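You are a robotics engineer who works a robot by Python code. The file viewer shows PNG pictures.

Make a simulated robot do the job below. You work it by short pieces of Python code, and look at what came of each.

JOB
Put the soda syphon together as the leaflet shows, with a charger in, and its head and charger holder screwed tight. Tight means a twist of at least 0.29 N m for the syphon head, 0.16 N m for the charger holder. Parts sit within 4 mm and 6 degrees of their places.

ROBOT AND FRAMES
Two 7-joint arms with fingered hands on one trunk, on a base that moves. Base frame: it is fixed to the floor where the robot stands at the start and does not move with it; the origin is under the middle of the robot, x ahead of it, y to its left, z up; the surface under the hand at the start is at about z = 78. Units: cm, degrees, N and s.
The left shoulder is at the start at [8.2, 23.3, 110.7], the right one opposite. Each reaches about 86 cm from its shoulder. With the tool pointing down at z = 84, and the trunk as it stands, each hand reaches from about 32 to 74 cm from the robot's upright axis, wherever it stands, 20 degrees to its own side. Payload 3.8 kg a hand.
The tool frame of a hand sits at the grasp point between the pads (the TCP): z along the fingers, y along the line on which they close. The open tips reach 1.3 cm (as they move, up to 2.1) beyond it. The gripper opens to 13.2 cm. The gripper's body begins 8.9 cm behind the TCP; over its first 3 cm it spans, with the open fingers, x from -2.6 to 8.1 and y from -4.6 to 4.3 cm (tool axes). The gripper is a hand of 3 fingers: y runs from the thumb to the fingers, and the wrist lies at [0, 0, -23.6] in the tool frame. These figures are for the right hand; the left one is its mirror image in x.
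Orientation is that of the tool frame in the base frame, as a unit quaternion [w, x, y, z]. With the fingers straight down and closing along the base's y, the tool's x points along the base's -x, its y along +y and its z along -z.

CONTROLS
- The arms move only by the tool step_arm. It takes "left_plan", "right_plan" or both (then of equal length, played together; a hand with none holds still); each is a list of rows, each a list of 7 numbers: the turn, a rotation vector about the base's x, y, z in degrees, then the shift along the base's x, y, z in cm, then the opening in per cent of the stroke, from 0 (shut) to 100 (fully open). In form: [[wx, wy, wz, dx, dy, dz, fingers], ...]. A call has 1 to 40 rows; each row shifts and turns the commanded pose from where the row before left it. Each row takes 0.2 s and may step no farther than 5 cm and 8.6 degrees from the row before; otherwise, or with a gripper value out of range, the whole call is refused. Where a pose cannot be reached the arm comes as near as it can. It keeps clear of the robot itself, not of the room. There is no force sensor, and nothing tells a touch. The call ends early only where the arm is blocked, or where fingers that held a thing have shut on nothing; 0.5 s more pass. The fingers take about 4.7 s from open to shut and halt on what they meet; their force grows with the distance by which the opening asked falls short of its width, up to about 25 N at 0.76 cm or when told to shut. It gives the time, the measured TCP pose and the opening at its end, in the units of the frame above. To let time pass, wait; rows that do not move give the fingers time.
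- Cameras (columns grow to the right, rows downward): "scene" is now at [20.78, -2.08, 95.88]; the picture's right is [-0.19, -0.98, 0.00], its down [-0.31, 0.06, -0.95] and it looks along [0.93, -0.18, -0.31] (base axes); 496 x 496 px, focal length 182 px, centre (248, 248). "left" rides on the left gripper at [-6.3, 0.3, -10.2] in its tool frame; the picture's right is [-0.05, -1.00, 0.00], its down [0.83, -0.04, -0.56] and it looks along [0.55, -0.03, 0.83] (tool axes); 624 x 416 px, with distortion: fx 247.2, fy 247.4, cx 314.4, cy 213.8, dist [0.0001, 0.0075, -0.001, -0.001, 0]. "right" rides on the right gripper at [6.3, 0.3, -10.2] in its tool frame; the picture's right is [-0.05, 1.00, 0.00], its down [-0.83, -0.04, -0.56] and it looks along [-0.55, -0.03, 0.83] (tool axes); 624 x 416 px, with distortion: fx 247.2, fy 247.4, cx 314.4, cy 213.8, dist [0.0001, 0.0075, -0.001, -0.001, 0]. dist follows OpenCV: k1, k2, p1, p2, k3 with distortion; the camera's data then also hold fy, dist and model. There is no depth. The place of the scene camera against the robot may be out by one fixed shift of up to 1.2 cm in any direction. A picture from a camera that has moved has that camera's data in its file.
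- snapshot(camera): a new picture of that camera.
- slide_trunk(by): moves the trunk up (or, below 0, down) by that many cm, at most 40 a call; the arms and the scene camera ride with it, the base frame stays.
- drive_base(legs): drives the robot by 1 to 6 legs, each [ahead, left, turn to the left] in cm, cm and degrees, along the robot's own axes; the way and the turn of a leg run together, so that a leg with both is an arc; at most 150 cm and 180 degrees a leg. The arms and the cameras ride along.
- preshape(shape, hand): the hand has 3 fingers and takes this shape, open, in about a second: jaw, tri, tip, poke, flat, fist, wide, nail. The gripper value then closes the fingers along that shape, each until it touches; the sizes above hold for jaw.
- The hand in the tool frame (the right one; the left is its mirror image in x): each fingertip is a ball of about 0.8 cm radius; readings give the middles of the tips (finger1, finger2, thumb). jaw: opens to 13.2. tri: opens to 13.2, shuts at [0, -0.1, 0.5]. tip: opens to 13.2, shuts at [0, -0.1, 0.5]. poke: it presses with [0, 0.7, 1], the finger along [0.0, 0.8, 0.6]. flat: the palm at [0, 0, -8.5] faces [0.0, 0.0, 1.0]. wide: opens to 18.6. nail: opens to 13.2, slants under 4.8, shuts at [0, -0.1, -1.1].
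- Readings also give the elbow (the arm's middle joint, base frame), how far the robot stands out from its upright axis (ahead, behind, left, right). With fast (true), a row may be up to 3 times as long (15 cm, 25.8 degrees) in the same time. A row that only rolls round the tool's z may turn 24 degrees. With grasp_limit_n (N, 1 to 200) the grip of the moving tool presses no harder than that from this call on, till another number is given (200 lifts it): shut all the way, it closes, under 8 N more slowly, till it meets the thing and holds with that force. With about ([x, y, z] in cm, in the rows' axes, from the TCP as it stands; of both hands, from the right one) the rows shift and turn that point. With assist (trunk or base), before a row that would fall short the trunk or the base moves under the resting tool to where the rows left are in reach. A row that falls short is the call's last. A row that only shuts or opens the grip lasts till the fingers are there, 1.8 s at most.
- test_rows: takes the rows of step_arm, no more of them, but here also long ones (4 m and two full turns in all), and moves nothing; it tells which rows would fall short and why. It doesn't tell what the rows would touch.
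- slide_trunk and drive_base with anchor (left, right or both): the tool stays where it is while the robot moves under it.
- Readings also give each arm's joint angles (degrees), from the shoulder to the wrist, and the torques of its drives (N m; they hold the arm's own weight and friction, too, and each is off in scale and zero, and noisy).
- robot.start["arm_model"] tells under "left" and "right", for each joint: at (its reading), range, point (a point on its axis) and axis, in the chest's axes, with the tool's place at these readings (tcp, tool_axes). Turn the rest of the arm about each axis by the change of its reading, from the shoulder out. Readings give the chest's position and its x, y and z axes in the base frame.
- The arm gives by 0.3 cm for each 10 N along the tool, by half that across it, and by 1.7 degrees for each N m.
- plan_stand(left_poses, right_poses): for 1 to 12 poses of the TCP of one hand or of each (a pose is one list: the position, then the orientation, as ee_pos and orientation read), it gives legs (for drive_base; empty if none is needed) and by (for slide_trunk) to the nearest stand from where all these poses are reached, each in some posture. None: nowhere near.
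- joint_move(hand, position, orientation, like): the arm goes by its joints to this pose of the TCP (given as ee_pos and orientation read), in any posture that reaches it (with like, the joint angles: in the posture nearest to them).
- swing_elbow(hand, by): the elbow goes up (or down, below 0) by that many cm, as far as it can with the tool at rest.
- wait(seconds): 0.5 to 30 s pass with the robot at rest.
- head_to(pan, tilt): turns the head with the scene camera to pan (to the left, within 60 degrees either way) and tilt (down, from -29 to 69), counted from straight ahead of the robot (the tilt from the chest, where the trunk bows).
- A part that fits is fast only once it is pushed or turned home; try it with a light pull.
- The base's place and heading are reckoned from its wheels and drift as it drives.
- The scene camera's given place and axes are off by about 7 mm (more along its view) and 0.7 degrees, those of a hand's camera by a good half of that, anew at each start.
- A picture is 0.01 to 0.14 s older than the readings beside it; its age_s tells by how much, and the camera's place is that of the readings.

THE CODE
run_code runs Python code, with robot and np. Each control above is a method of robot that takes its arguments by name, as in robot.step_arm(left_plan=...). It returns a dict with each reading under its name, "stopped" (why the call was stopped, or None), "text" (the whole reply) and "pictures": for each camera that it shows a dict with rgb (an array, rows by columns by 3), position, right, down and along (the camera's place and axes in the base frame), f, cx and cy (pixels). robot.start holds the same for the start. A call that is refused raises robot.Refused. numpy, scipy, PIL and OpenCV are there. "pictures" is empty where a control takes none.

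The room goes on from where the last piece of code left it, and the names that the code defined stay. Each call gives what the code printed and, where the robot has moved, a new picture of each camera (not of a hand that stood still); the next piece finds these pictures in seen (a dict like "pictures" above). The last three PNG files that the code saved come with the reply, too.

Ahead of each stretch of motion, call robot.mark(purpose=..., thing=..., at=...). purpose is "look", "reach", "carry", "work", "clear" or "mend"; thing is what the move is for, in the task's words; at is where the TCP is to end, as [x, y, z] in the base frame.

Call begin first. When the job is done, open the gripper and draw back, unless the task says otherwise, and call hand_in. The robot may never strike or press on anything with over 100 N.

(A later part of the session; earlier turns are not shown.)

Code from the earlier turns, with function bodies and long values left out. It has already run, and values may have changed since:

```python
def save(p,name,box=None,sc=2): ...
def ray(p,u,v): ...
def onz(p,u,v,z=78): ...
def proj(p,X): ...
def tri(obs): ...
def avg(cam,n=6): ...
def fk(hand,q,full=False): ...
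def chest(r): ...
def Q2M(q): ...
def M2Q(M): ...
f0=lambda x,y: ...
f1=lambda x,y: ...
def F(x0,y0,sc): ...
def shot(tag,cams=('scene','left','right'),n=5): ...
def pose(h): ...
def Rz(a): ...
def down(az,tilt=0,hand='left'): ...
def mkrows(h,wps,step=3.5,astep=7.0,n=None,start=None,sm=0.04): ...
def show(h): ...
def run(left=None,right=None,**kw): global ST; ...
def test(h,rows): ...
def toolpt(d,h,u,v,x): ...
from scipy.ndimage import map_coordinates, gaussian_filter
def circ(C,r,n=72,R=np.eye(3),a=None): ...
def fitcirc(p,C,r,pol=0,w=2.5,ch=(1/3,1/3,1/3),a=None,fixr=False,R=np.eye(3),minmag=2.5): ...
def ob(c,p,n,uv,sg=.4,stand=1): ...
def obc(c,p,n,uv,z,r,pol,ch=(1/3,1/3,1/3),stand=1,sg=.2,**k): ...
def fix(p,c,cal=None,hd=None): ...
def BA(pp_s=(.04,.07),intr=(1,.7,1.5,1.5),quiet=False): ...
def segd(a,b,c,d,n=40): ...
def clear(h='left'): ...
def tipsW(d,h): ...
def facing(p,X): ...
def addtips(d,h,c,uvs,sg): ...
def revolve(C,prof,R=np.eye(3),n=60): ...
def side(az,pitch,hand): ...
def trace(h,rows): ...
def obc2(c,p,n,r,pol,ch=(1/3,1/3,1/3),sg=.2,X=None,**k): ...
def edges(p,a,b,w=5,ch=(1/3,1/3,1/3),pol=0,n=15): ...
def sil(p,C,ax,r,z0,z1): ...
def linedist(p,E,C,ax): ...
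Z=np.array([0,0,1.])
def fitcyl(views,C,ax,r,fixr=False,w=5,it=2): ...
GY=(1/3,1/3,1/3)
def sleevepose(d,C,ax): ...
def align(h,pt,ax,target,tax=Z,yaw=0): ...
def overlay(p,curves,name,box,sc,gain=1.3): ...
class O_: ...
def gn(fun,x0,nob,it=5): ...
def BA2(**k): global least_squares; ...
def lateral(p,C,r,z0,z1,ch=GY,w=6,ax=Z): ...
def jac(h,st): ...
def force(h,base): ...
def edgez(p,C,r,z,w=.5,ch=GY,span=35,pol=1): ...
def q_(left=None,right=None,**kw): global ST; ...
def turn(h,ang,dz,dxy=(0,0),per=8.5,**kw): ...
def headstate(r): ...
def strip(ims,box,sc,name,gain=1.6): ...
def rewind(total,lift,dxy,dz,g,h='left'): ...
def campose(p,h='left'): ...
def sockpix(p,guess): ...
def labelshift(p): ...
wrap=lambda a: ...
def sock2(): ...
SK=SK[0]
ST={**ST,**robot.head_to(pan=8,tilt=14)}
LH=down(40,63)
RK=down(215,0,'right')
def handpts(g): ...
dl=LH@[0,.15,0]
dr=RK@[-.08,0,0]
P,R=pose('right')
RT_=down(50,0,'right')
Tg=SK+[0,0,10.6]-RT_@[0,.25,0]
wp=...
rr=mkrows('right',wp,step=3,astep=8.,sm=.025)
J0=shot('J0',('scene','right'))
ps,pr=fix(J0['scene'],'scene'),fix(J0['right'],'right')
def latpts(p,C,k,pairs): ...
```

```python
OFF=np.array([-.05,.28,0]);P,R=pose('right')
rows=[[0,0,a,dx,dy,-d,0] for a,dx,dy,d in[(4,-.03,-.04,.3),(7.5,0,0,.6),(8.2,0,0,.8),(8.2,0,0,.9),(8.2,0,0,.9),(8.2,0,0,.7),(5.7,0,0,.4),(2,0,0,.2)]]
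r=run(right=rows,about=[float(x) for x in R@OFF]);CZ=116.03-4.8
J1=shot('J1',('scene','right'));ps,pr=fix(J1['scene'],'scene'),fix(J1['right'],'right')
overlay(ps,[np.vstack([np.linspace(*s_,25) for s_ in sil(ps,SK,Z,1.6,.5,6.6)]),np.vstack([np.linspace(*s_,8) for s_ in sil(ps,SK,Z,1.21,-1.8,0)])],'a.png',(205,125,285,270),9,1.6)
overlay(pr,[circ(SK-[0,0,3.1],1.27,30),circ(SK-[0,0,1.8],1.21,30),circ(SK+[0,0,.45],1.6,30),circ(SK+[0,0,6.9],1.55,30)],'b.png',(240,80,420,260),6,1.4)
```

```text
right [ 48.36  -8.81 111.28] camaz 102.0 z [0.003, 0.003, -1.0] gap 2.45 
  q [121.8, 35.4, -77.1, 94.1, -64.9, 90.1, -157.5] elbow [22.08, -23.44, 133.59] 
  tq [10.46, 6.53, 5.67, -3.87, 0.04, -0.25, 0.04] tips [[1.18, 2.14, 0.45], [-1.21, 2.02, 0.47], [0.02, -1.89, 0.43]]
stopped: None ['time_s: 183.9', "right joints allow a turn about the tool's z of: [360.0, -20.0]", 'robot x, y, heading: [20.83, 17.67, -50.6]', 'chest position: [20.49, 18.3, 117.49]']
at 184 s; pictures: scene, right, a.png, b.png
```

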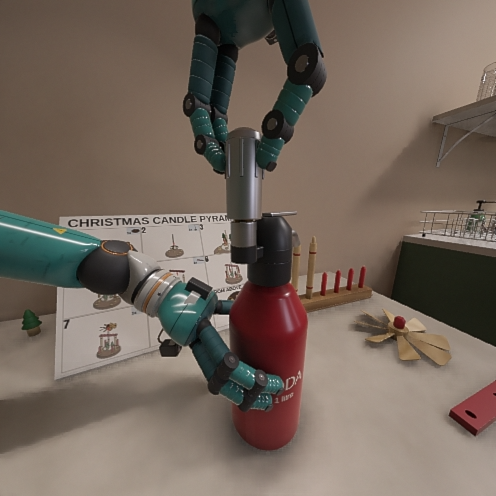

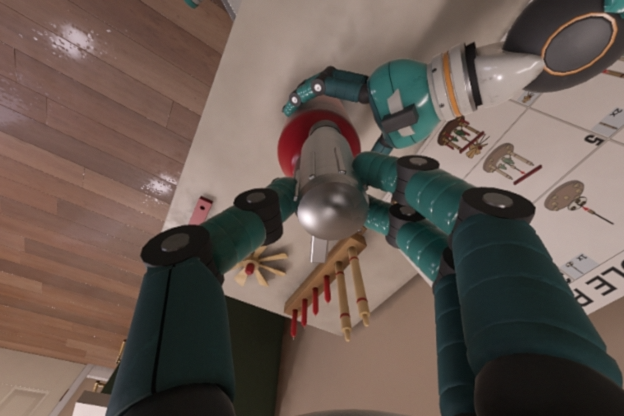

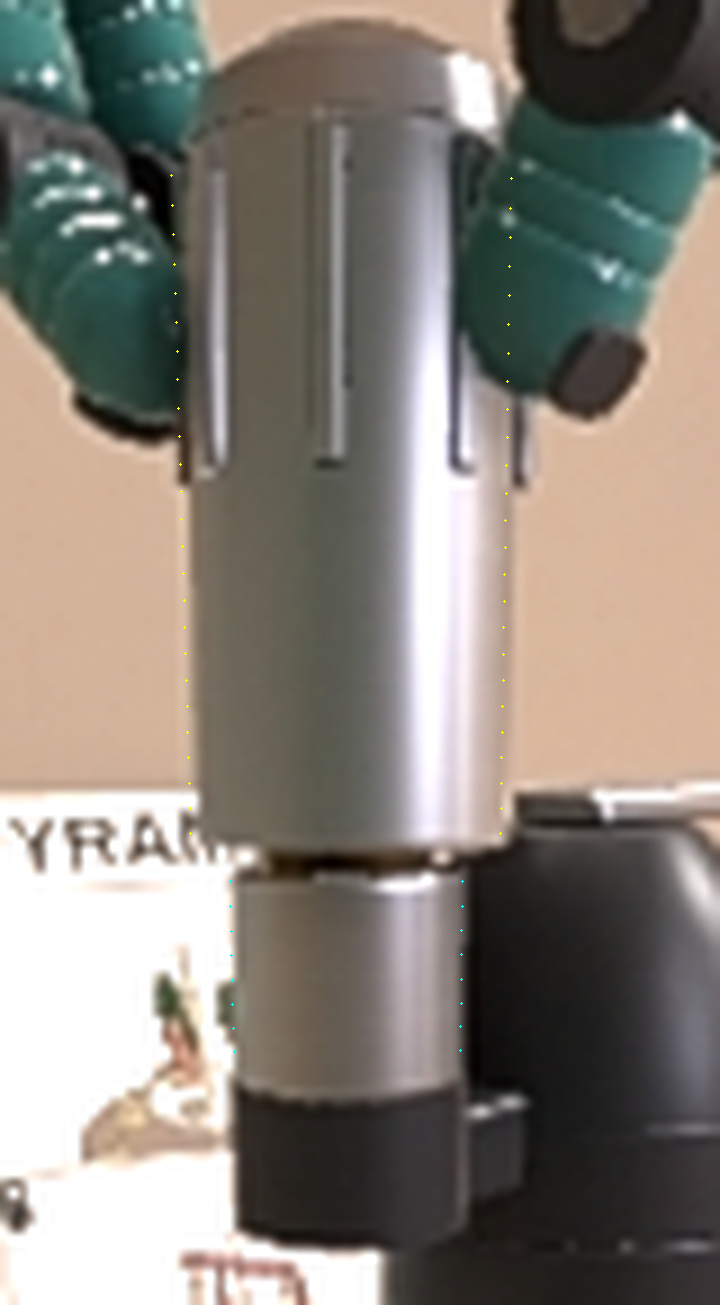

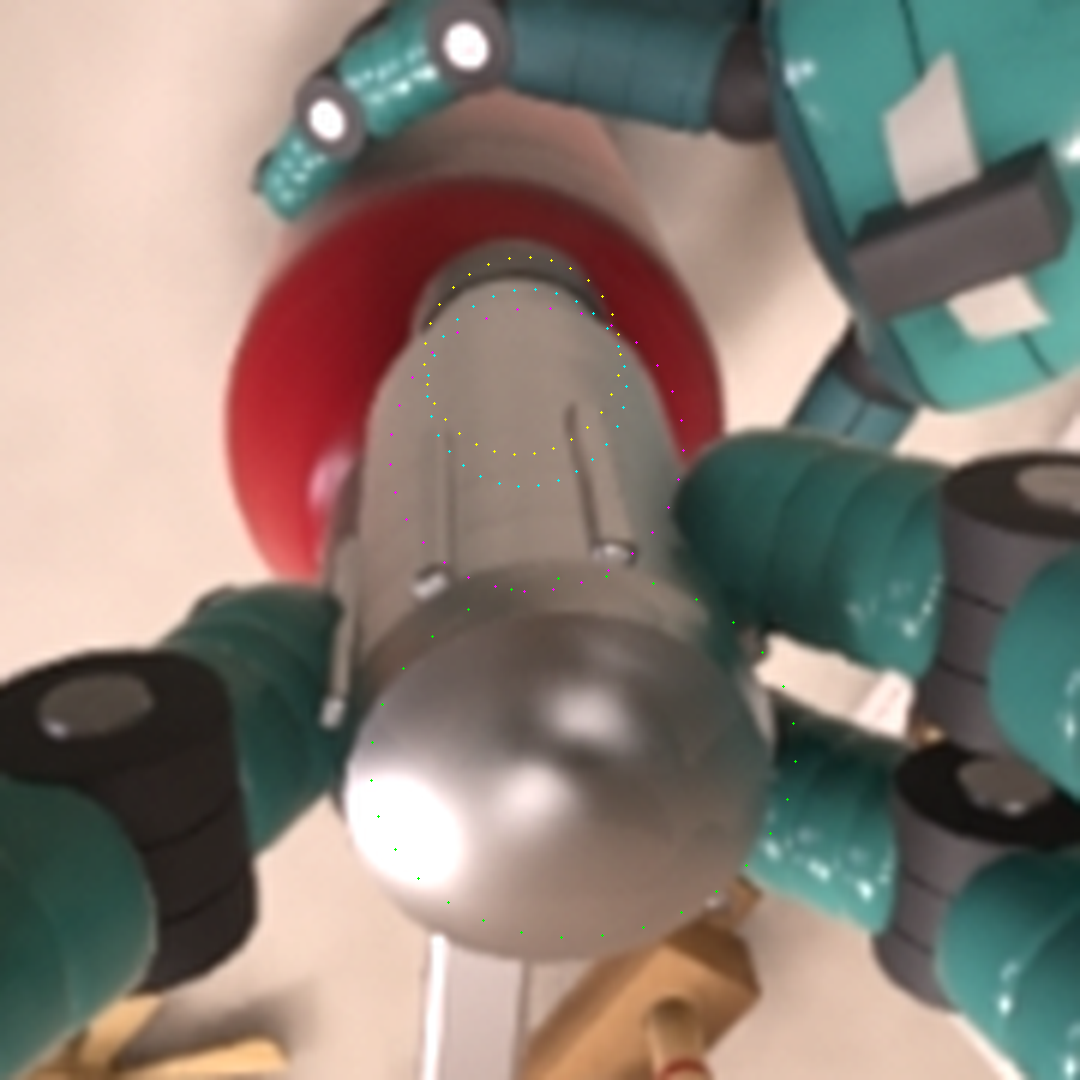

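```python
TB=np.array([10.4,6.8,5.55,-4.1,.07,-.23,.02])
def rstate(lbl=''):
    P,R=pose('right');c=R[:,0]
    print(lbl,'az %.1f cz %.2f'%(np.degrees(np.arctan2(c[1],c[0])),CZ),P,'F',force('right',TB),'t7',ST['right_joint torques'][6],'j7',ST['right_joint angles'][6],'gap',ST['right_finger_gap'],end=' ')
    p=avg('scene',2);ps=fix(p,'scene');z=edgez(ps,SK,.05,CZ+1.85,w=.6,ch=GY,pol=-1);print('top %.2f'%z[0]);return p
ims=[rstate()]
r=q_(right=[[0,0,0,.08,.01,-.15,0],[0,0,0,0,0,-.25,0],[0,0,0,0,0,-.25,0]]);CZ-=.65;ims.append(rstate())
for i in range(6):
    if force('right',TB)[2]>3:break
    r=q_(right=[[0,0,0,0,0,-.22,0]]);CZ-=.22;ims.append(rstate())
strip(ims[-3:],(205,115,285,270),6,'a.png')
```

```text
az 102.0 cz 111.23 [ 48.36  -8.81 111.28] F [-0.13 -0.03  0.09] t7 0.04 j7 -157.5 gap 2.45 top 113.41
 az 101.9 cz 110.58 [ 48.47  -8.8  110.6 ] F [-0.05  0.02  0.1 ] t7 0.01 j7 -157.0 gap 2.45 top 112.66
 az 101.8 cz 110.36 [ 48.28  -8.81 110.46] F [ 0.07 -0.02 -0.27] t7 0.04 j7 -156.9 gap 2.45 top 112.51
 az 101.8 cz 110.14 [ 48.4   -8.84 110.13] F [ 0.49 -0.09 -1.19] t7 0.04 j7 -156.8 gap 2.46 top 112.21
 az 101.8 cz 109.92 [ 48.43  -8.87 109.91] F [ 0.91 -0.24 -0.28] t7 -0.07 j7 -156.7 gap 2.46 top 111.97
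 az 101.8 cz 109.70 [ 48.37  -8.81 109.89] F [ 1.01 -0.37  3.6 ] t7 -0.06 j7 -157.0 gap 2.42 top 111.98
at 187 s; pictures: scene, right, a.png
```

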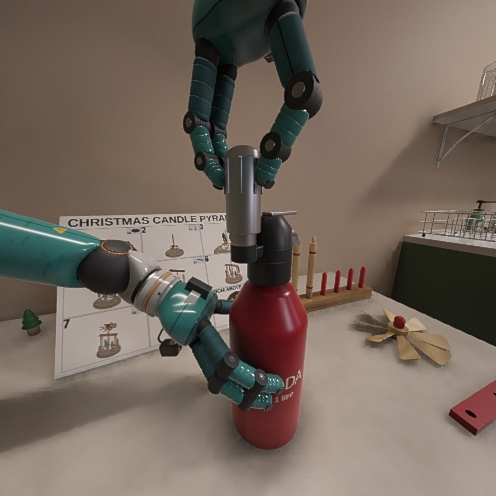

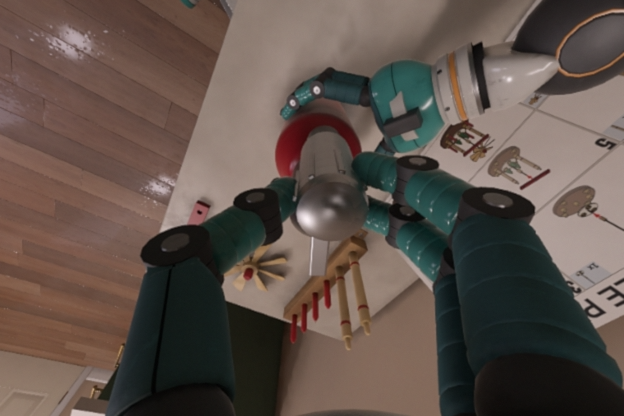

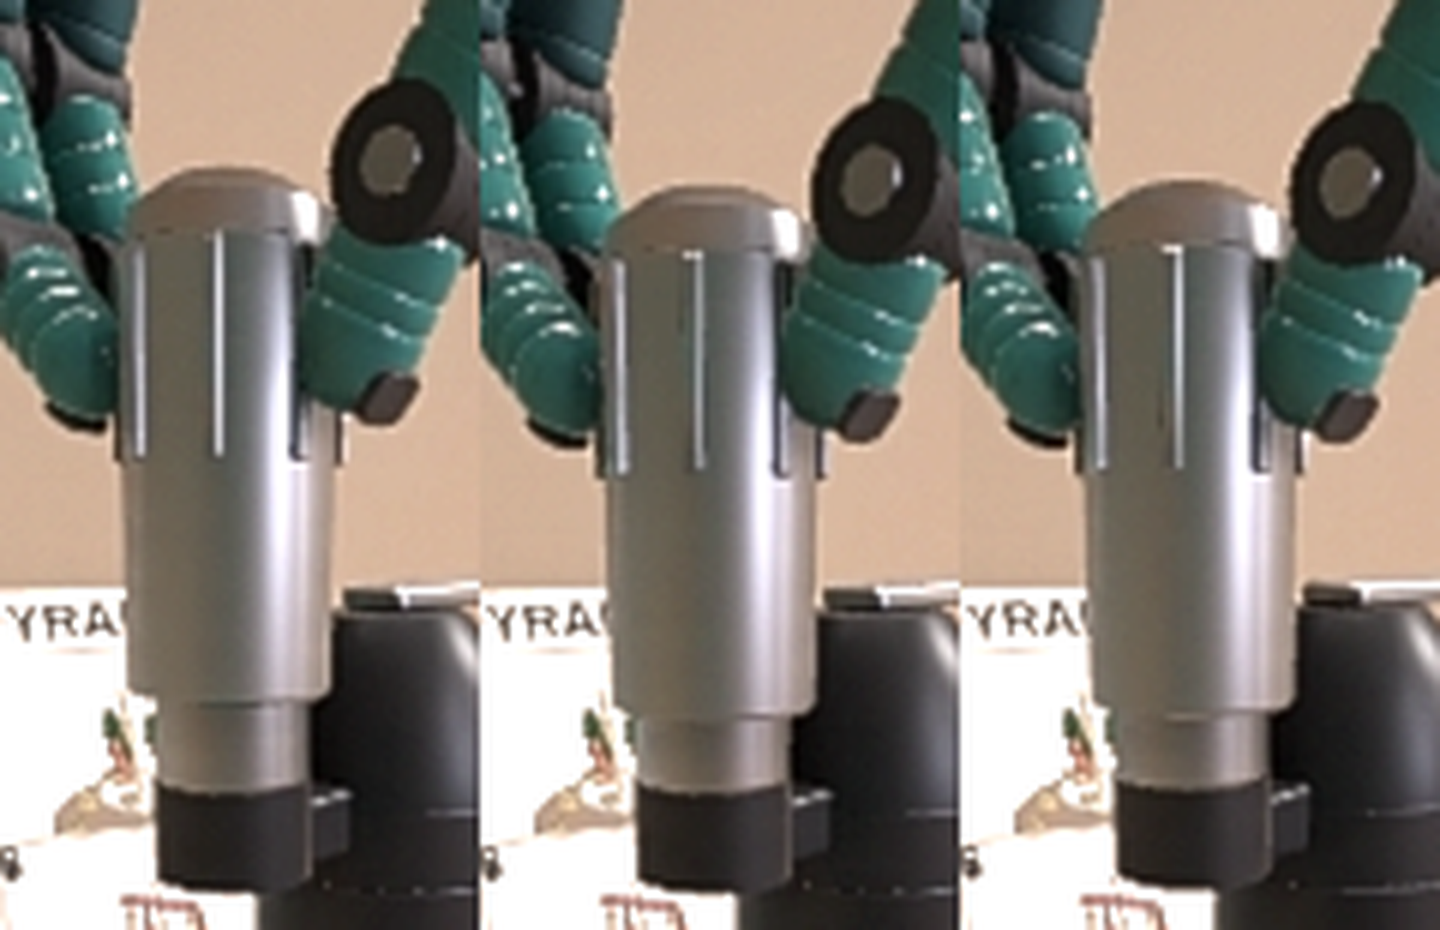

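```python
robot.mark(purpose="work",thing="charger holder",at=[48.6,-8.8,108.9])
def turn2(ang,dz,dxy=(0,0)):
    P,R=pose('right');n=int(np.ceil((abs(ang)-16)/16));sg=np.sign(ang)
    e=[0,0,8.*sg,dxy[0]/2,dxy[1]/2,dz/2,0];rows=[e]+[[0,0,(ang-16*sg)/n,0,0,0,0]]*n+[e]
    rows=[[float(x) for x in w] for w in rows]
    try:return q_(right=rows,about=[float(x) for x in R@OFF])
    except robot.Refused as ex:
        print('refused',str(ex)[:80]);return turn('right',ang,dz,dxy)
ims=[]
for i in range(4):
    dz=-.05 if i==0 else -.07
    r=turn2(-81,dz,(.03,0) if i==0 else (0,0));CZ+=dz;ims.append(rstate())
    if ST['right_joint torques'][6]>.22 or r['stopped'] or abs(force('right',TB)).max()>9:break
strip(ims,(205,125,285,270),5,'a.png')
```

```text
az 21.0 cz 109.65 [ 48.7   -8.67 109.8 ] F [-1.9   0.72  4.78] t7 0.07 j7 -80.4 gap 2.47 top 111.00
 az -60.4 cz 109.58 [ 48.89  -8.65 109.72] F [-0.82  2.43  5.36] t7 0.04 j7 -6.8 gap 2.48 top 111.86
 az -141.4 cz 109.51 [ 48.95  -9.   109.72] F [-0.01  2.93  5.18] t7 -0.02 j7 61.3 gap 2.48 top 111.90
 az 137.7 cz 109.44 [ 48.55  -9.05 109.61] F [2.01 2.41 4.09] t7 -0.06 j7 142.2 gap 2.49 top 111.75
at 194 s; pictures: scene, right, a.png
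```

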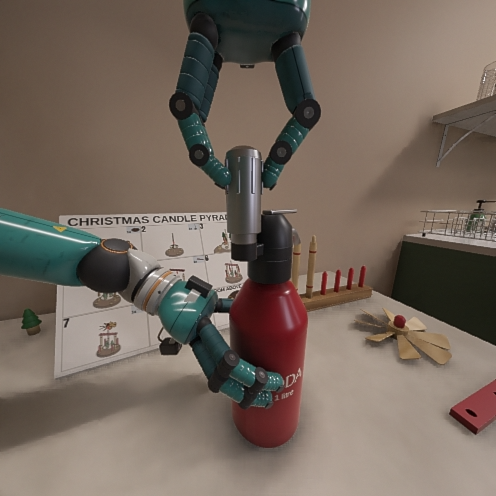

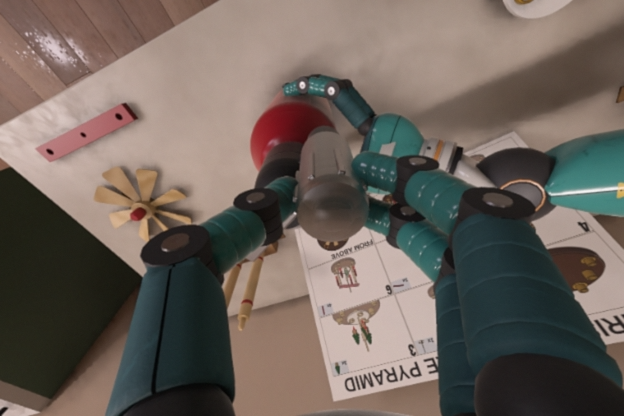

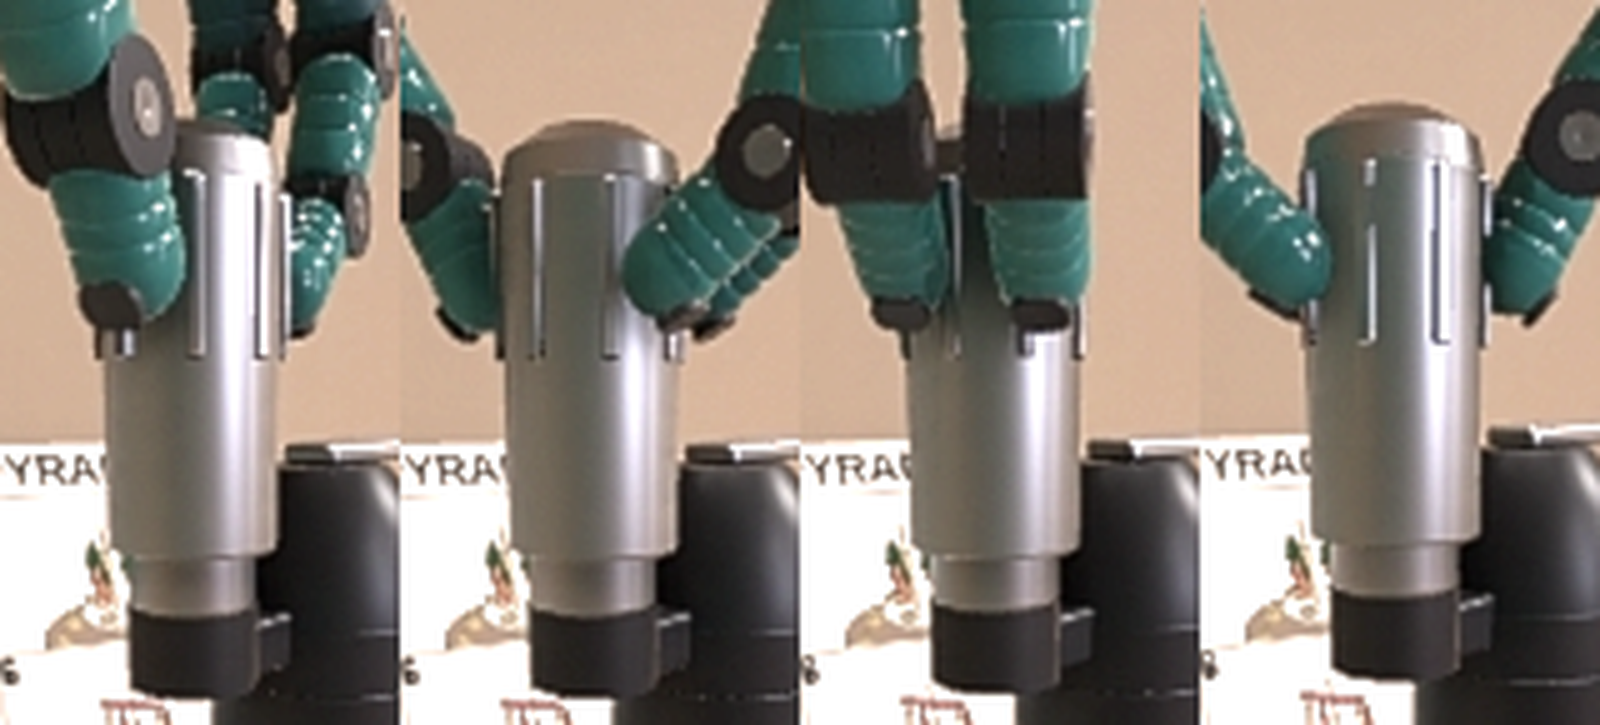

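```python
print(ST['chest position'],ST['robot x, y, heading']);show('left');show('right')
def gapcm(p):
    ps=fix(p,'scene');zb=edgez(ps,SK,1.22,103.5,w=.45,pol=-1)[0]
    g=gaussian_filter(ps['rgb'].astype(float).mean(2),.3);v=SK-ps['position'];v[2]=0;v/=np.linalg.norm(v);s_=np.cross(v,Z);zs=np.arange(103.1,105,.01)
    pr_=np.mean([map_coordinates(g,proj(ps,np.array([[*(SK+s_*o)[:2],z] for z in zs])).T[::-1],order=1) for o in(-1.3,-1.35,-1.4)],0);d=pr_[:-10]-pr_[10:]
    return round(zs[5:-5][d.argmax()]-zb,2)
print([gapcm(p) for p in ims])
def rstate(lbl=''):
    P,R=pose('right');c=R[:,0];p=avg('scene',2)
    print(lbl,'az %.1f cz %.2f'%(np.degrees(np.arctan2(c[1],c[0])),CZ),P,'F',force('right',TB),'t7',ST['right_joint torques'][6],'j7',ST['right_joint angles'][6],'gap',ST['right_finger_gap'],'left to go',gapcm(p));return p
def rewind2(total,dxy,dz,**kw):
    P,R=pose('right');n=int(np.ceil((total-16-30)/23.5));per=(total-46)/n
    rows=[[0,0,0,0,0,0,36],[0,0,8,0,0,0,36]]+[[0,0,a,0,0,0,36] for a in [15]+[per]*n+[15]]+[[0,0,8,dxy[0],dxy[1],dz,36]]
    q_(right=rows,about=[float(x) for x in R@OFF]);rstate('open')
    return q_(right=[[0,0,0,0,0,0,0]],**kw)
CZ+=.12;r=rewind2(320,(0,.05),.12);rstate('shut')
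ims=[]
for i in range(4):
    dz=-.1 if i==0 else -.05
    r=turn2(-80,dz);CZ+=dz;ims.append(rstate())
    if ST['right_joint torques'][6]>.2 or r['stopped'] or abs(force('right',TB)).max()>9:break
strip(ims,(205,125,285,270),5,'a.png')
```

```text
[20.69, 18.2, 117.29] [20.83, 17.67, -50.6]
left [ 49.11 -13.23  88.17] camaz 40.0 z [-0.683, -0.569, -0.457] gap 8.94 
  q [68.4, 60.8, -81.4, 104.8, -34.0, 25.1, 4.9] elbow [73.13, 26.1, 110.67] 
  tq [10.91, 7.13, 5.58, 1.28, 0.34, 0.16, -0.2] tips [[-1.21, 5.41, 0.5], [1.23, 5.2, 0.54], [0.02, -5.55, 0.35]]
right [ 48.55  -9.05 109.61] camaz 137.7 z [0.006, -0.0, -1.0] gap 2.49 
  q [153.7, 29.3, -121.8, 94.9, -29.1, 61.1, 142.2] elbow [21.33, -12.36, 145.34] 
  tq [7.11, 7.69, 0.64, -4.85, -0.01, 0.33, -0.06] tips [[1.17, 2.04, 0.56], [-1.2, 2.0, 0.38], [0.02, -1.89, 0.43]]
[np.float64(0.63), np.float64(0.61), np.float64(0.53), np.float64(0.36)]
open az 98.2 cz 109.56 [ 48.43  -8.83 109.62] F [ 0.28 -0.09 -0.8 ] t7 0.05 j7 -150.2 gap 4.79 left to go 0.43
shut az 98.0 cz 109.56 [ 48.43  -8.85 109.58] F [ 0.6   0.01 -0.77] t7 0.01 j7 -150.0 gap 2.61 left to go 0.44
 az 17.6 cz 109.46 [ 48.66  -8.57 109.42] F [0.86 0.61 0.63] t7 -0.02 j7 -72.1 gap 2.47 left to go 0.53
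 az -62.1 cz 109.41 [ 48.97  -8.62 109.38] F [ 0.53  0.51 -0.32] t7 0.04 j7 3.0 gap 2.43 left to go 0.42
 az -142.3 cz 109.36 [ 48.94  -9.02 109.35] F [0.89 1.33 3.16] t7 -0.05 j7 75.2 gap 2.39 left to go 0.34
 az 137.5 cz 109.31 [ 48.56  -8.96 109.49] F [0.28 0.83 1.66] t7 0.06 j7 144.1 gap 2.47 left to go 0.34
at 207 s; pictures: scene, a.png
```

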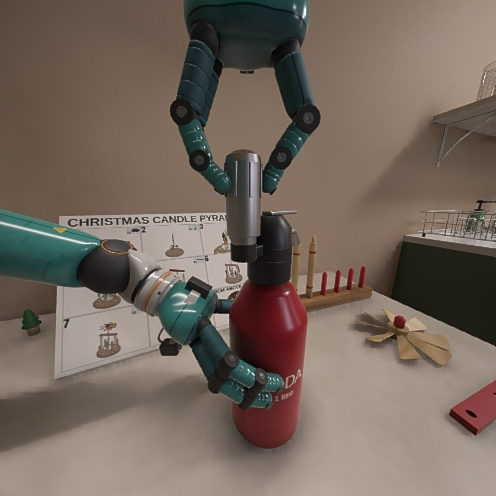

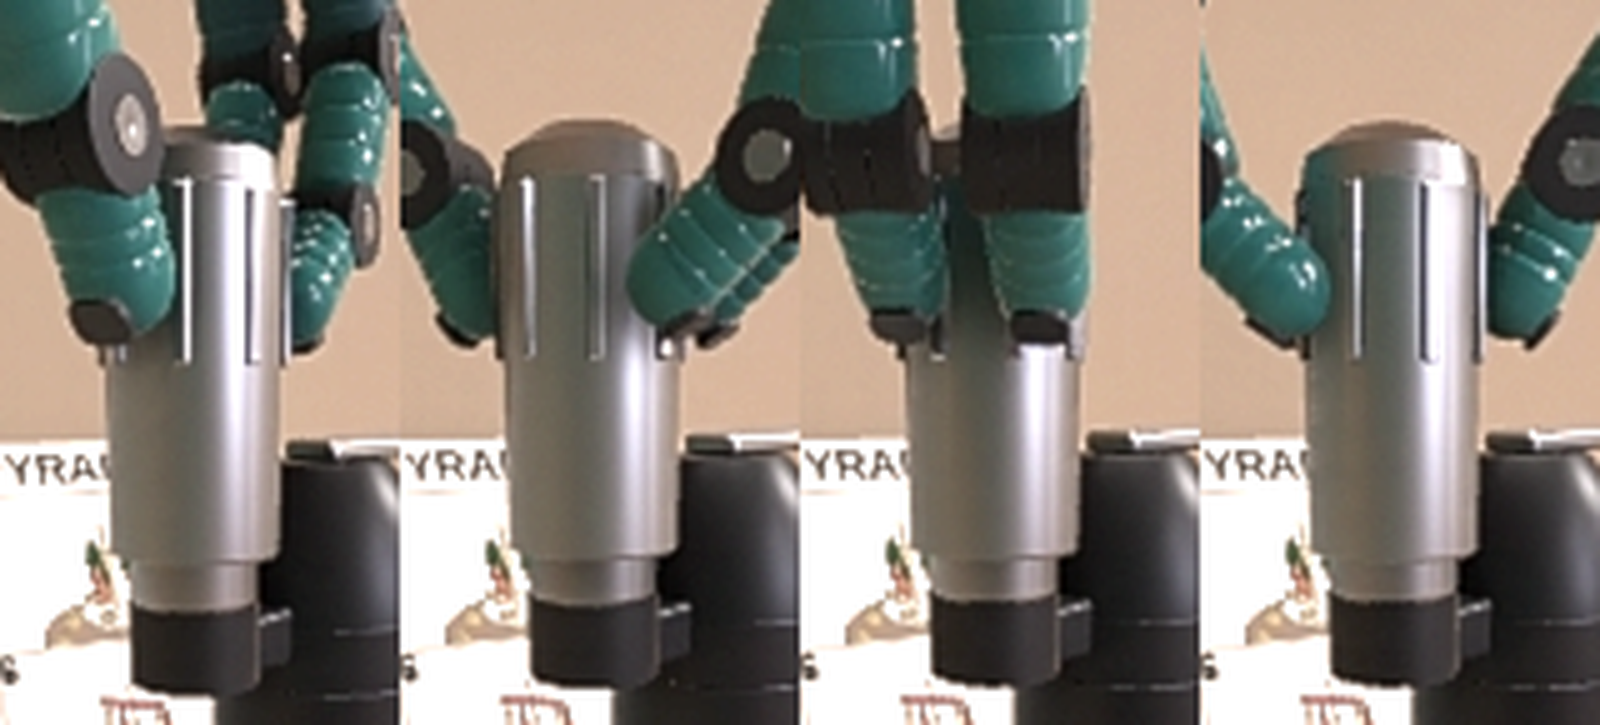

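```python
CZ+=.06;r=rewind2(325,(0,0),.06);rstate('shut')
ims=[]
for i in range(5):
    dz=-.09 if i==0 else -.036
    r=turn2(-65,dz);CZ+=dz;ims.append(rstate())
    if ST['right_joint torques'][6]>.16 or r['stopped'] or abs(force('right',TB)).max()>9:break
strip(ims[-4:],(205,125,285,270),5,'a.png')
```

```text
open az 103.2 cz 109.37 [ 48.44  -8.89 109.43] F [ 0.47  0.4  -0.65] t7 -0.07 j7 -155.0 gap 4.72 left to go 0.41
shut az 103.2 cz 109.37 [ 48.45  -8.88 109.39] F [ 0.65  0.18 -1.59] t7 -0.01 j7 -154.8 gap 2.65 left to go 0.41
 az 37.9 cz 109.28 [ 48.52  -8.64 109.25] F [ 0.39  0.81 -0.54] t7 0.04 j7 -91.6 gap 2.6 left to go 0.56
 az -27.3 cz 109.24 [ 48.76  -8.59 109.29] F [0.5  0.87 1.28] t7 0.02 j7 -29.4 gap 2.54 left to go 0.45
 az -92.4 cz 109.21 [ 48.94  -8.88 109.32] F [1.81 1.13 0.46] t7 -0.02 j7 31.0 gap 2.56 left to go 0.51
 az -157.3 cz 109.17 [ 48.79  -9.12 109.29] F [1.94 1.4  0.77] t7 -0.03 j7 89.4 gap 2.56 left to go 0.45
 az 137.8 cz 109.14 [ 48.51  -8.94 109.07] F [1.09 1.61 2.89] t7 -0.01 j7 144.1 gap 2.52 left to go 0.46
at 221 s; pictures: scene, a.png
```

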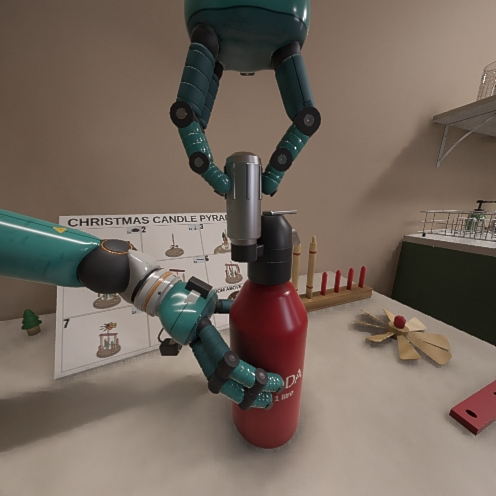

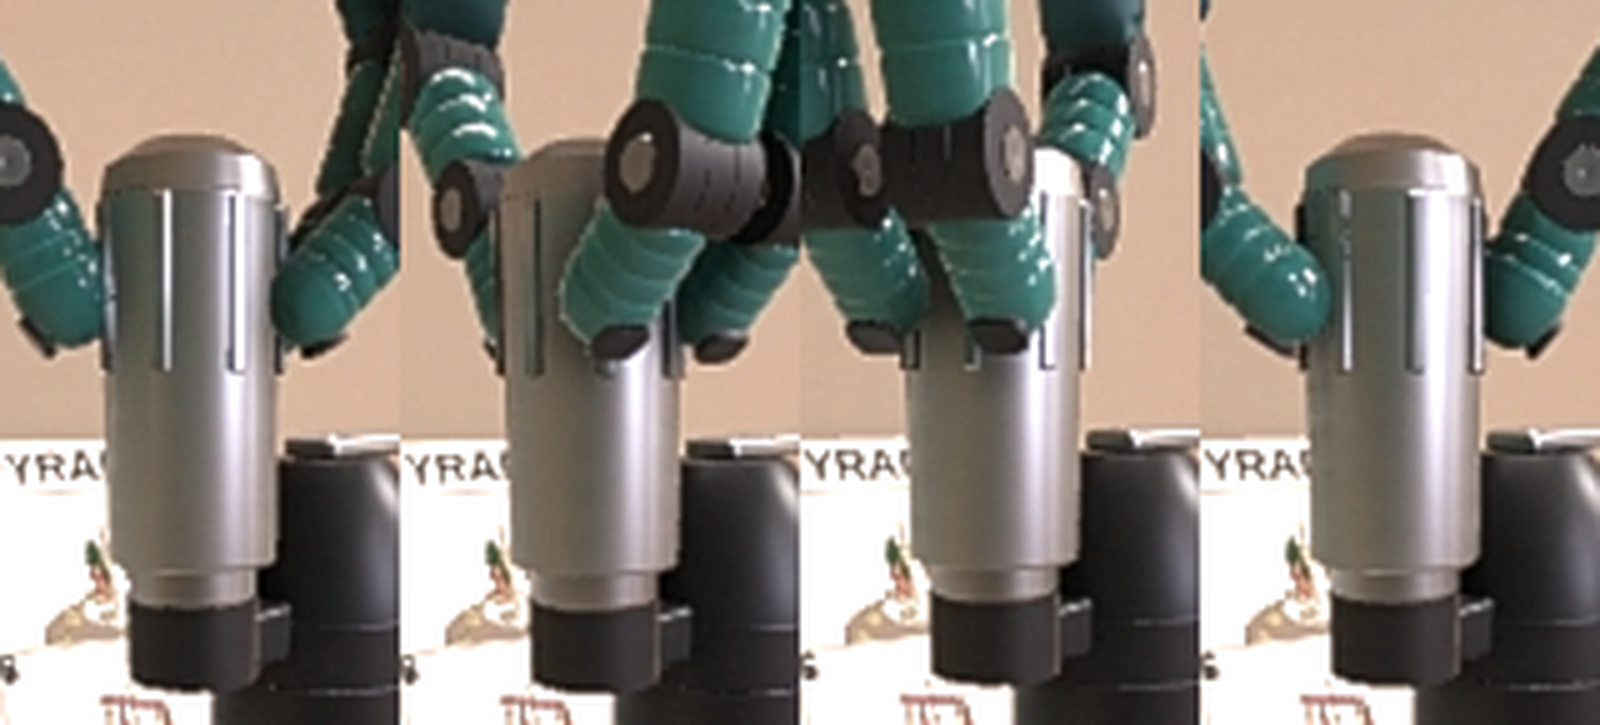

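```python
CZ+=.05;r=rewind2(325,(0.03,0.03),.05);rstate('shut')
ims=[];imr=[avg('right',2)]
for i in range(7):
    dz=-.08 if i==0 else -.026
    r=turn2(-46,dz);CZ+=dz;ims.append(rstate());imr.append(avg('right',2))
    if ST['right_joint torques'][6]>.15 or r['stopped'] or abs(force('right',TB)).max()>9:break
strip(ims[-4:],(205,125,285,270),5,'a.png');strip(imr[-3:],(280,110,390,250),5,'b.png',1.4)
```

```text
open az 102.9 cz 109.19 [ 48.4   -8.87 109.1 ] F [ 0.6   0.21 -1.28] t7 -0.05 j7 -154.5 gap 4.7 left to go 0.44
shut az 102.8 cz 109.19 [ 48.41  -8.82 109.27] F [ 1.24  0.38 -1.78] t7 -0.04 j7 -154.5 gap 2.4 left to go 0.45
 az 56.7 cz 109.11 [ 48.5   -8.55 109.1 ] F [-0.3  -1.43  0.07] t7 0.04 j7 -109.5 gap 2.38 left to go 0.42
 az 10.8 cz 109.08 [ 48.89  -8.49 109.15] F [-0.09 -0.35 -0.2 ] t7 -0.07 j7 -65.1 gap 2.38 left to go 0.44
 az -35.2 cz 109.05 [ 48.9   -8.69 109.15] F [-0.24 -0.14 -0.4 ] t7 -0.01 j7 -21.6 gap 2.37 left to go 0.34
 az -81.2 cz 109.03 [ 49.03  -8.78 109.07] F [-0.37  0.04 -0.76] t7 0.07 j7 21.1 gap 2.37 left to go 0.32
 az -127.3 cz 109.00 [ 48.99  -8.99 109.09] F [ 0.6   0.8  -0.94] t7 -0.06 j7 63.2 gap 2.37 left to go 0.31
 az -173.1 cz 108.98 [ 48.72  -9.08 108.99] F [-0.04  1.57  1.99] t7 0.06 j7 103.7 gap 2.37 left to go 0.32
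 az 140.6 cz 108.95 [ 48.53  -8.97 108.98] F [0.62 1.51 1.08] t7 0.04 j7 143.0 gap 2.37 left to go 0.23
at 236 s; pictures: scene, a.png, b.png
```

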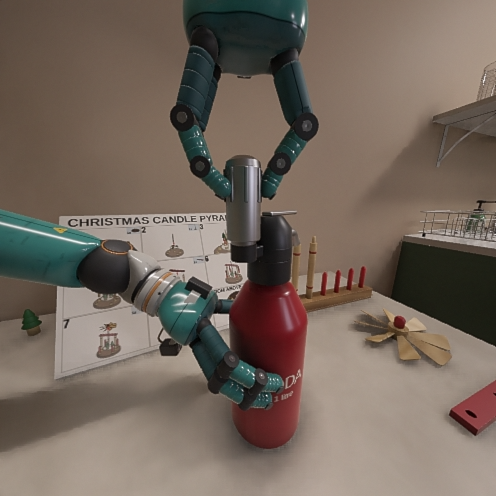

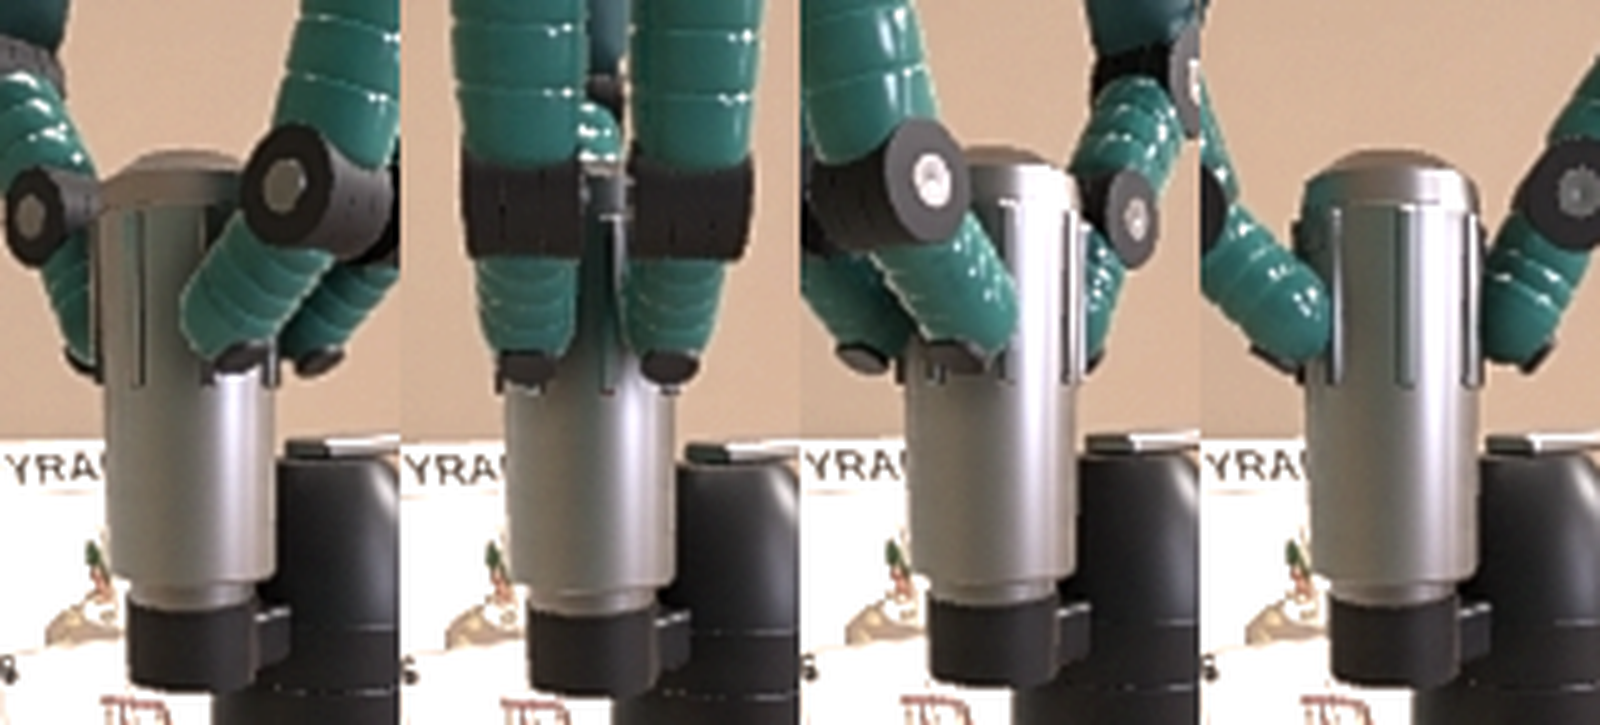

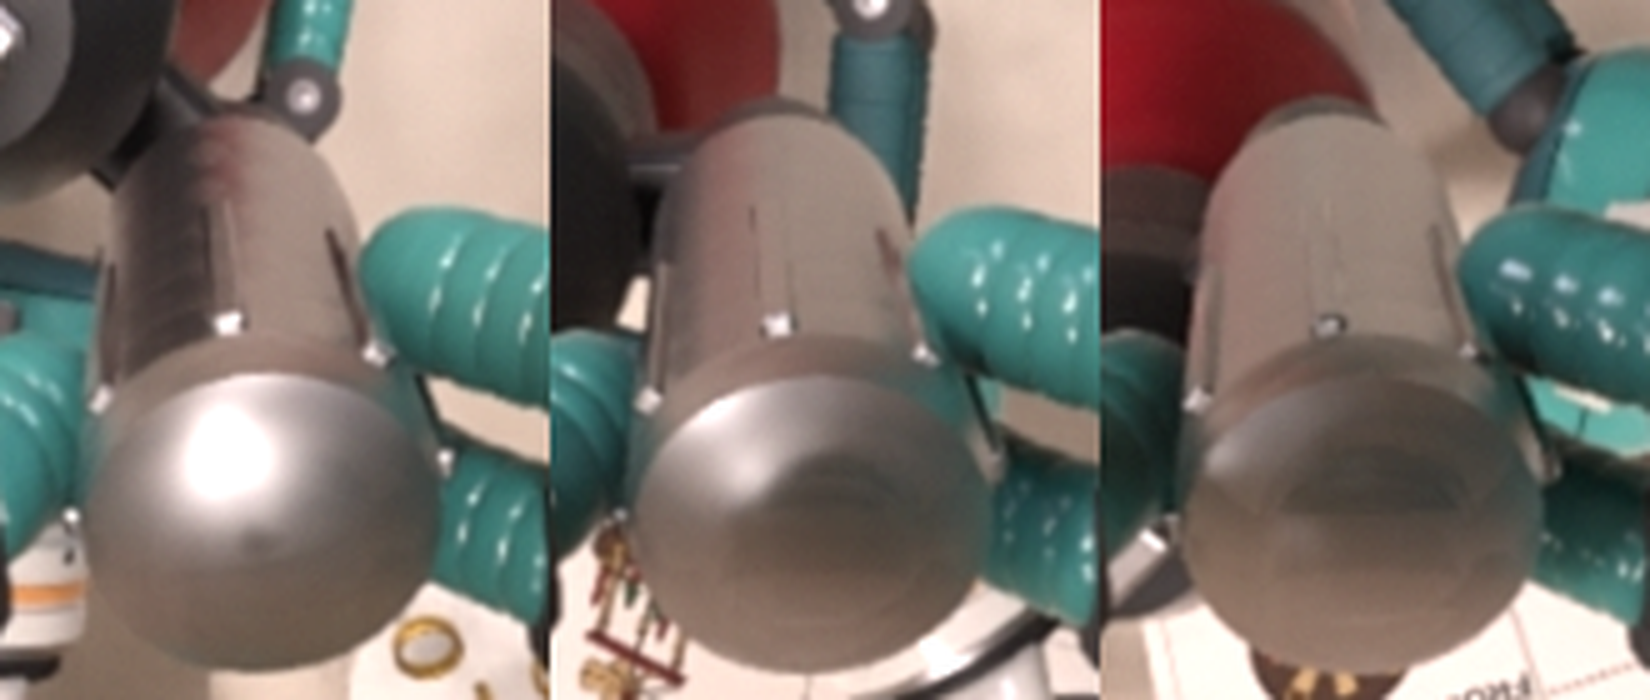

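```python
CZ+=.03;r=rewind2(322,(0,0),.03);rstate('shut')
ims=[];imr=[avg('right',2)]
for i in range(10):
    dz=-.08 if i==0 else -.02
    r=turn2(-32,dz);CZ+=dz;ims.append(rstate());imr.append(avg('right',2))
    if ST['right_joint torques'][6]>.15 or r['stopped'] or abs(force('right',TB)).max()>9:break
strip(ims[-4:],(205,125,285,270),5,'a.png');strip(imr[-3:],(280,110,390,250),5,'b.png',1.4)
```

```text
open az 102.9 cz 108.98 [ 48.47  -8.83 108.98] F [ 0.56  0.41 -0.77] t7 -0.08 j7 -154.3 gap 4.7 left to go 0.23
shut az 102.7 cz 108.98 [ 48.49  -8.82 108.96] F [ 2.08  0.64 -1.9 ] t7 -0.03 j7 -154.1 gap 2.29 left to go 0.23
 az 70.8 cz 108.90 [ 48.55  -8.78 108.89] F [ 2.39 -0.27 -0.78] t7 0.03 j7 -123.0 gap 2.27 left to go 0.24
 az 38.8 cz 108.88 [ 48.58  -8.61 108.96] F [ 1.14 -1.06 -0.24] t7 0.05 j7 -92.1 gap 2.27 left to go 0.2
 az 6.8 cz 108.86 [ 48.83  -8.53 108.83] F [-0.14 -1.58  0.24] t7 0.05 j7 -61.2 gap 2.25 left to go 0.18
 az -25.0 cz 108.84 [ 48.92  -8.62 108.95] F [-0.4  -1.19  0.26] t7 0.05 j7 -31.1 gap 2.25 left to go 0.12
 az -56.7 cz 108.82 [ 49.    -8.67 108.91] F [ 0.02 -0.46 -1.26] t7 0.32 j7 -1.0 gap 2.23 left to go 0.13
at 247 s; pictures: scene, right, a.png, b.png
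```

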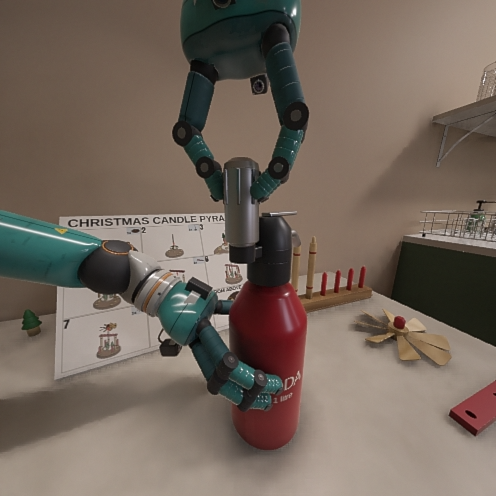

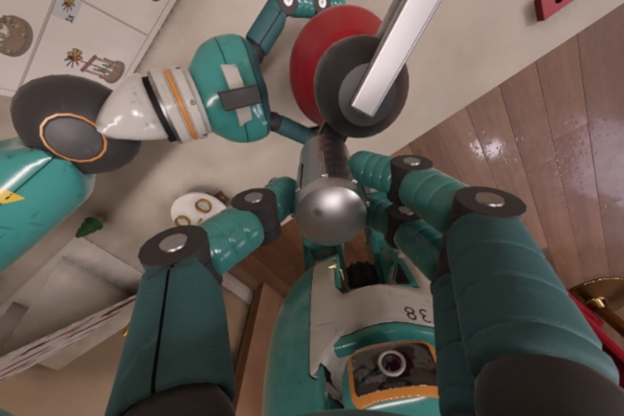

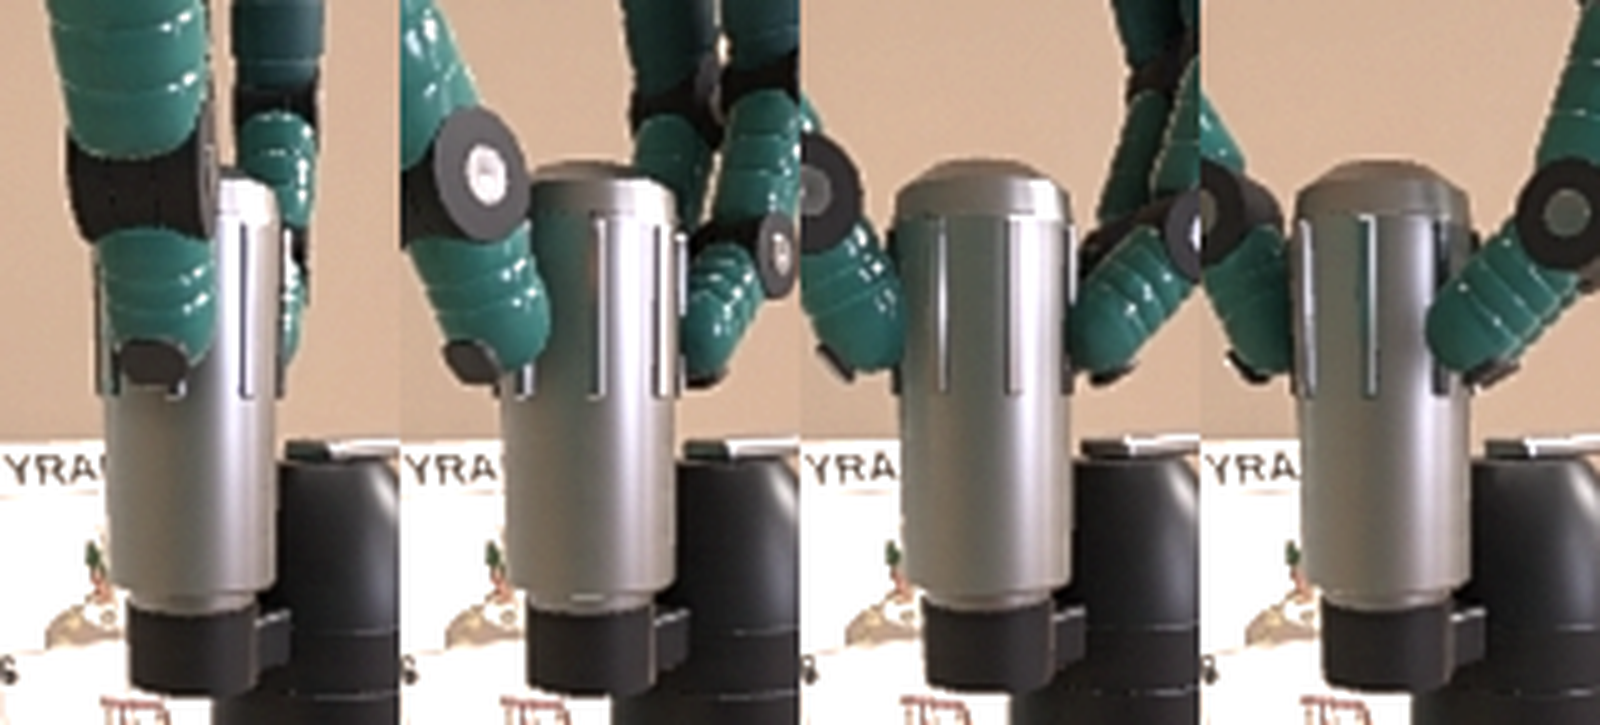

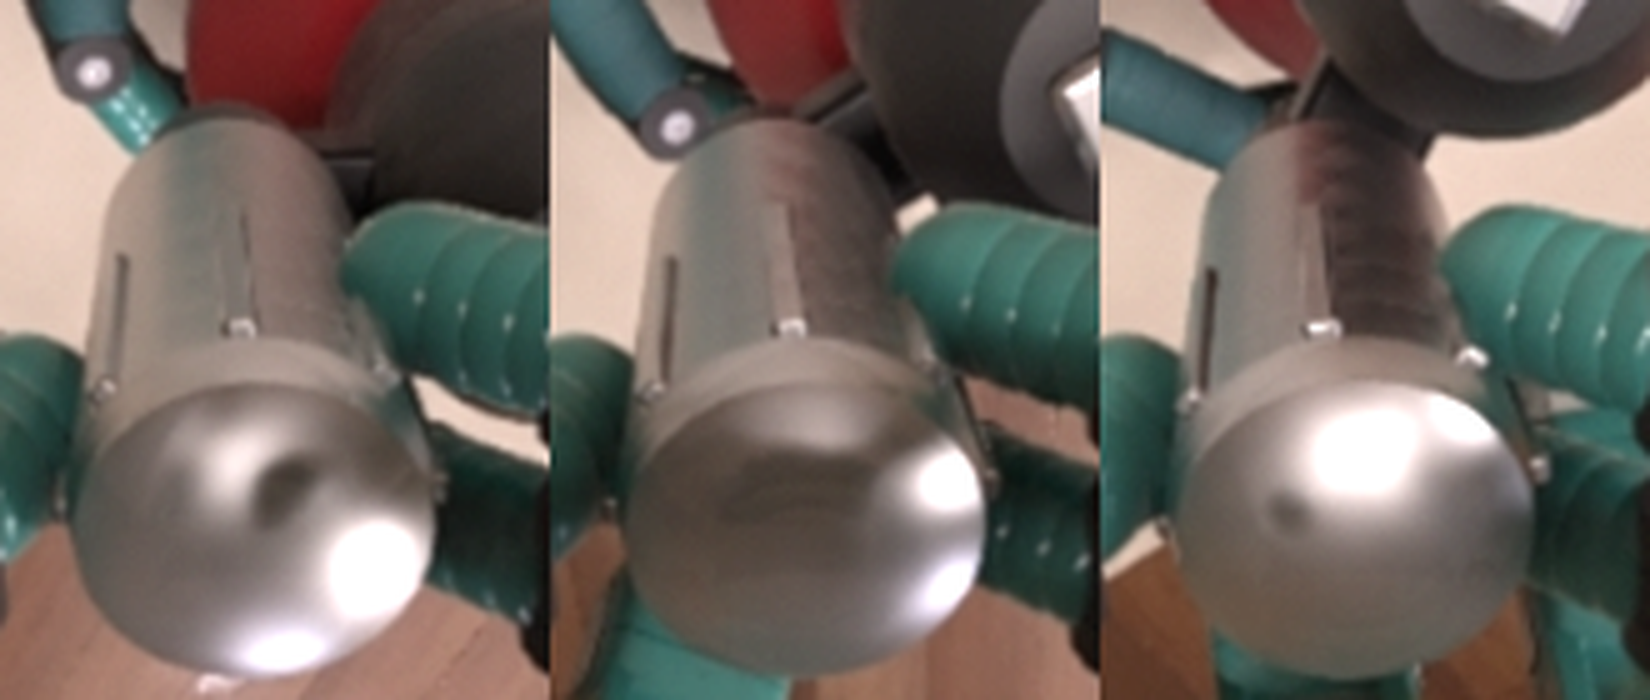

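```python
P,R=pose('right')
r=q_(right=[[0,0,-1.5,0,0,0,0]]*4,about=[float(x) for x in R@OFF],grasp_limit_n=16);ims.append(rstate());imr.append(avg('right',2));show('left')
strip(ims[-3:],(205,125,305,290),5,'a.png');strip(imr[-3:],(280,110,390,250),5,'b.png',1.4)
```

```text
az -62.7 cz 108.82 [ 48.96  -8.77 108.84] F [ 1.24 -0.49  0.37] t7 0.32 j7 4.4 gap 2.26 left to go 0.13
left [ 49.09 -13.18  88.17] camaz 39.5 z [-0.687, -0.566, -0.456] gap 8.93 
  q [67.8, 60.2, -81.2, 104.0, -33.8, 26.1, 4.3] elbow [73.01, 26.45, 111.03] 
  tq [11.63, 8.47, 6.88, 0.6, 0.44, -0.76, 0.02] tips [[-1.21, 5.41, 0.5], [1.23, 5.2, 0.54], [0.02, -5.55, 0.35]]
at 248 s; pictures: scene, right, a.png, b.png
```

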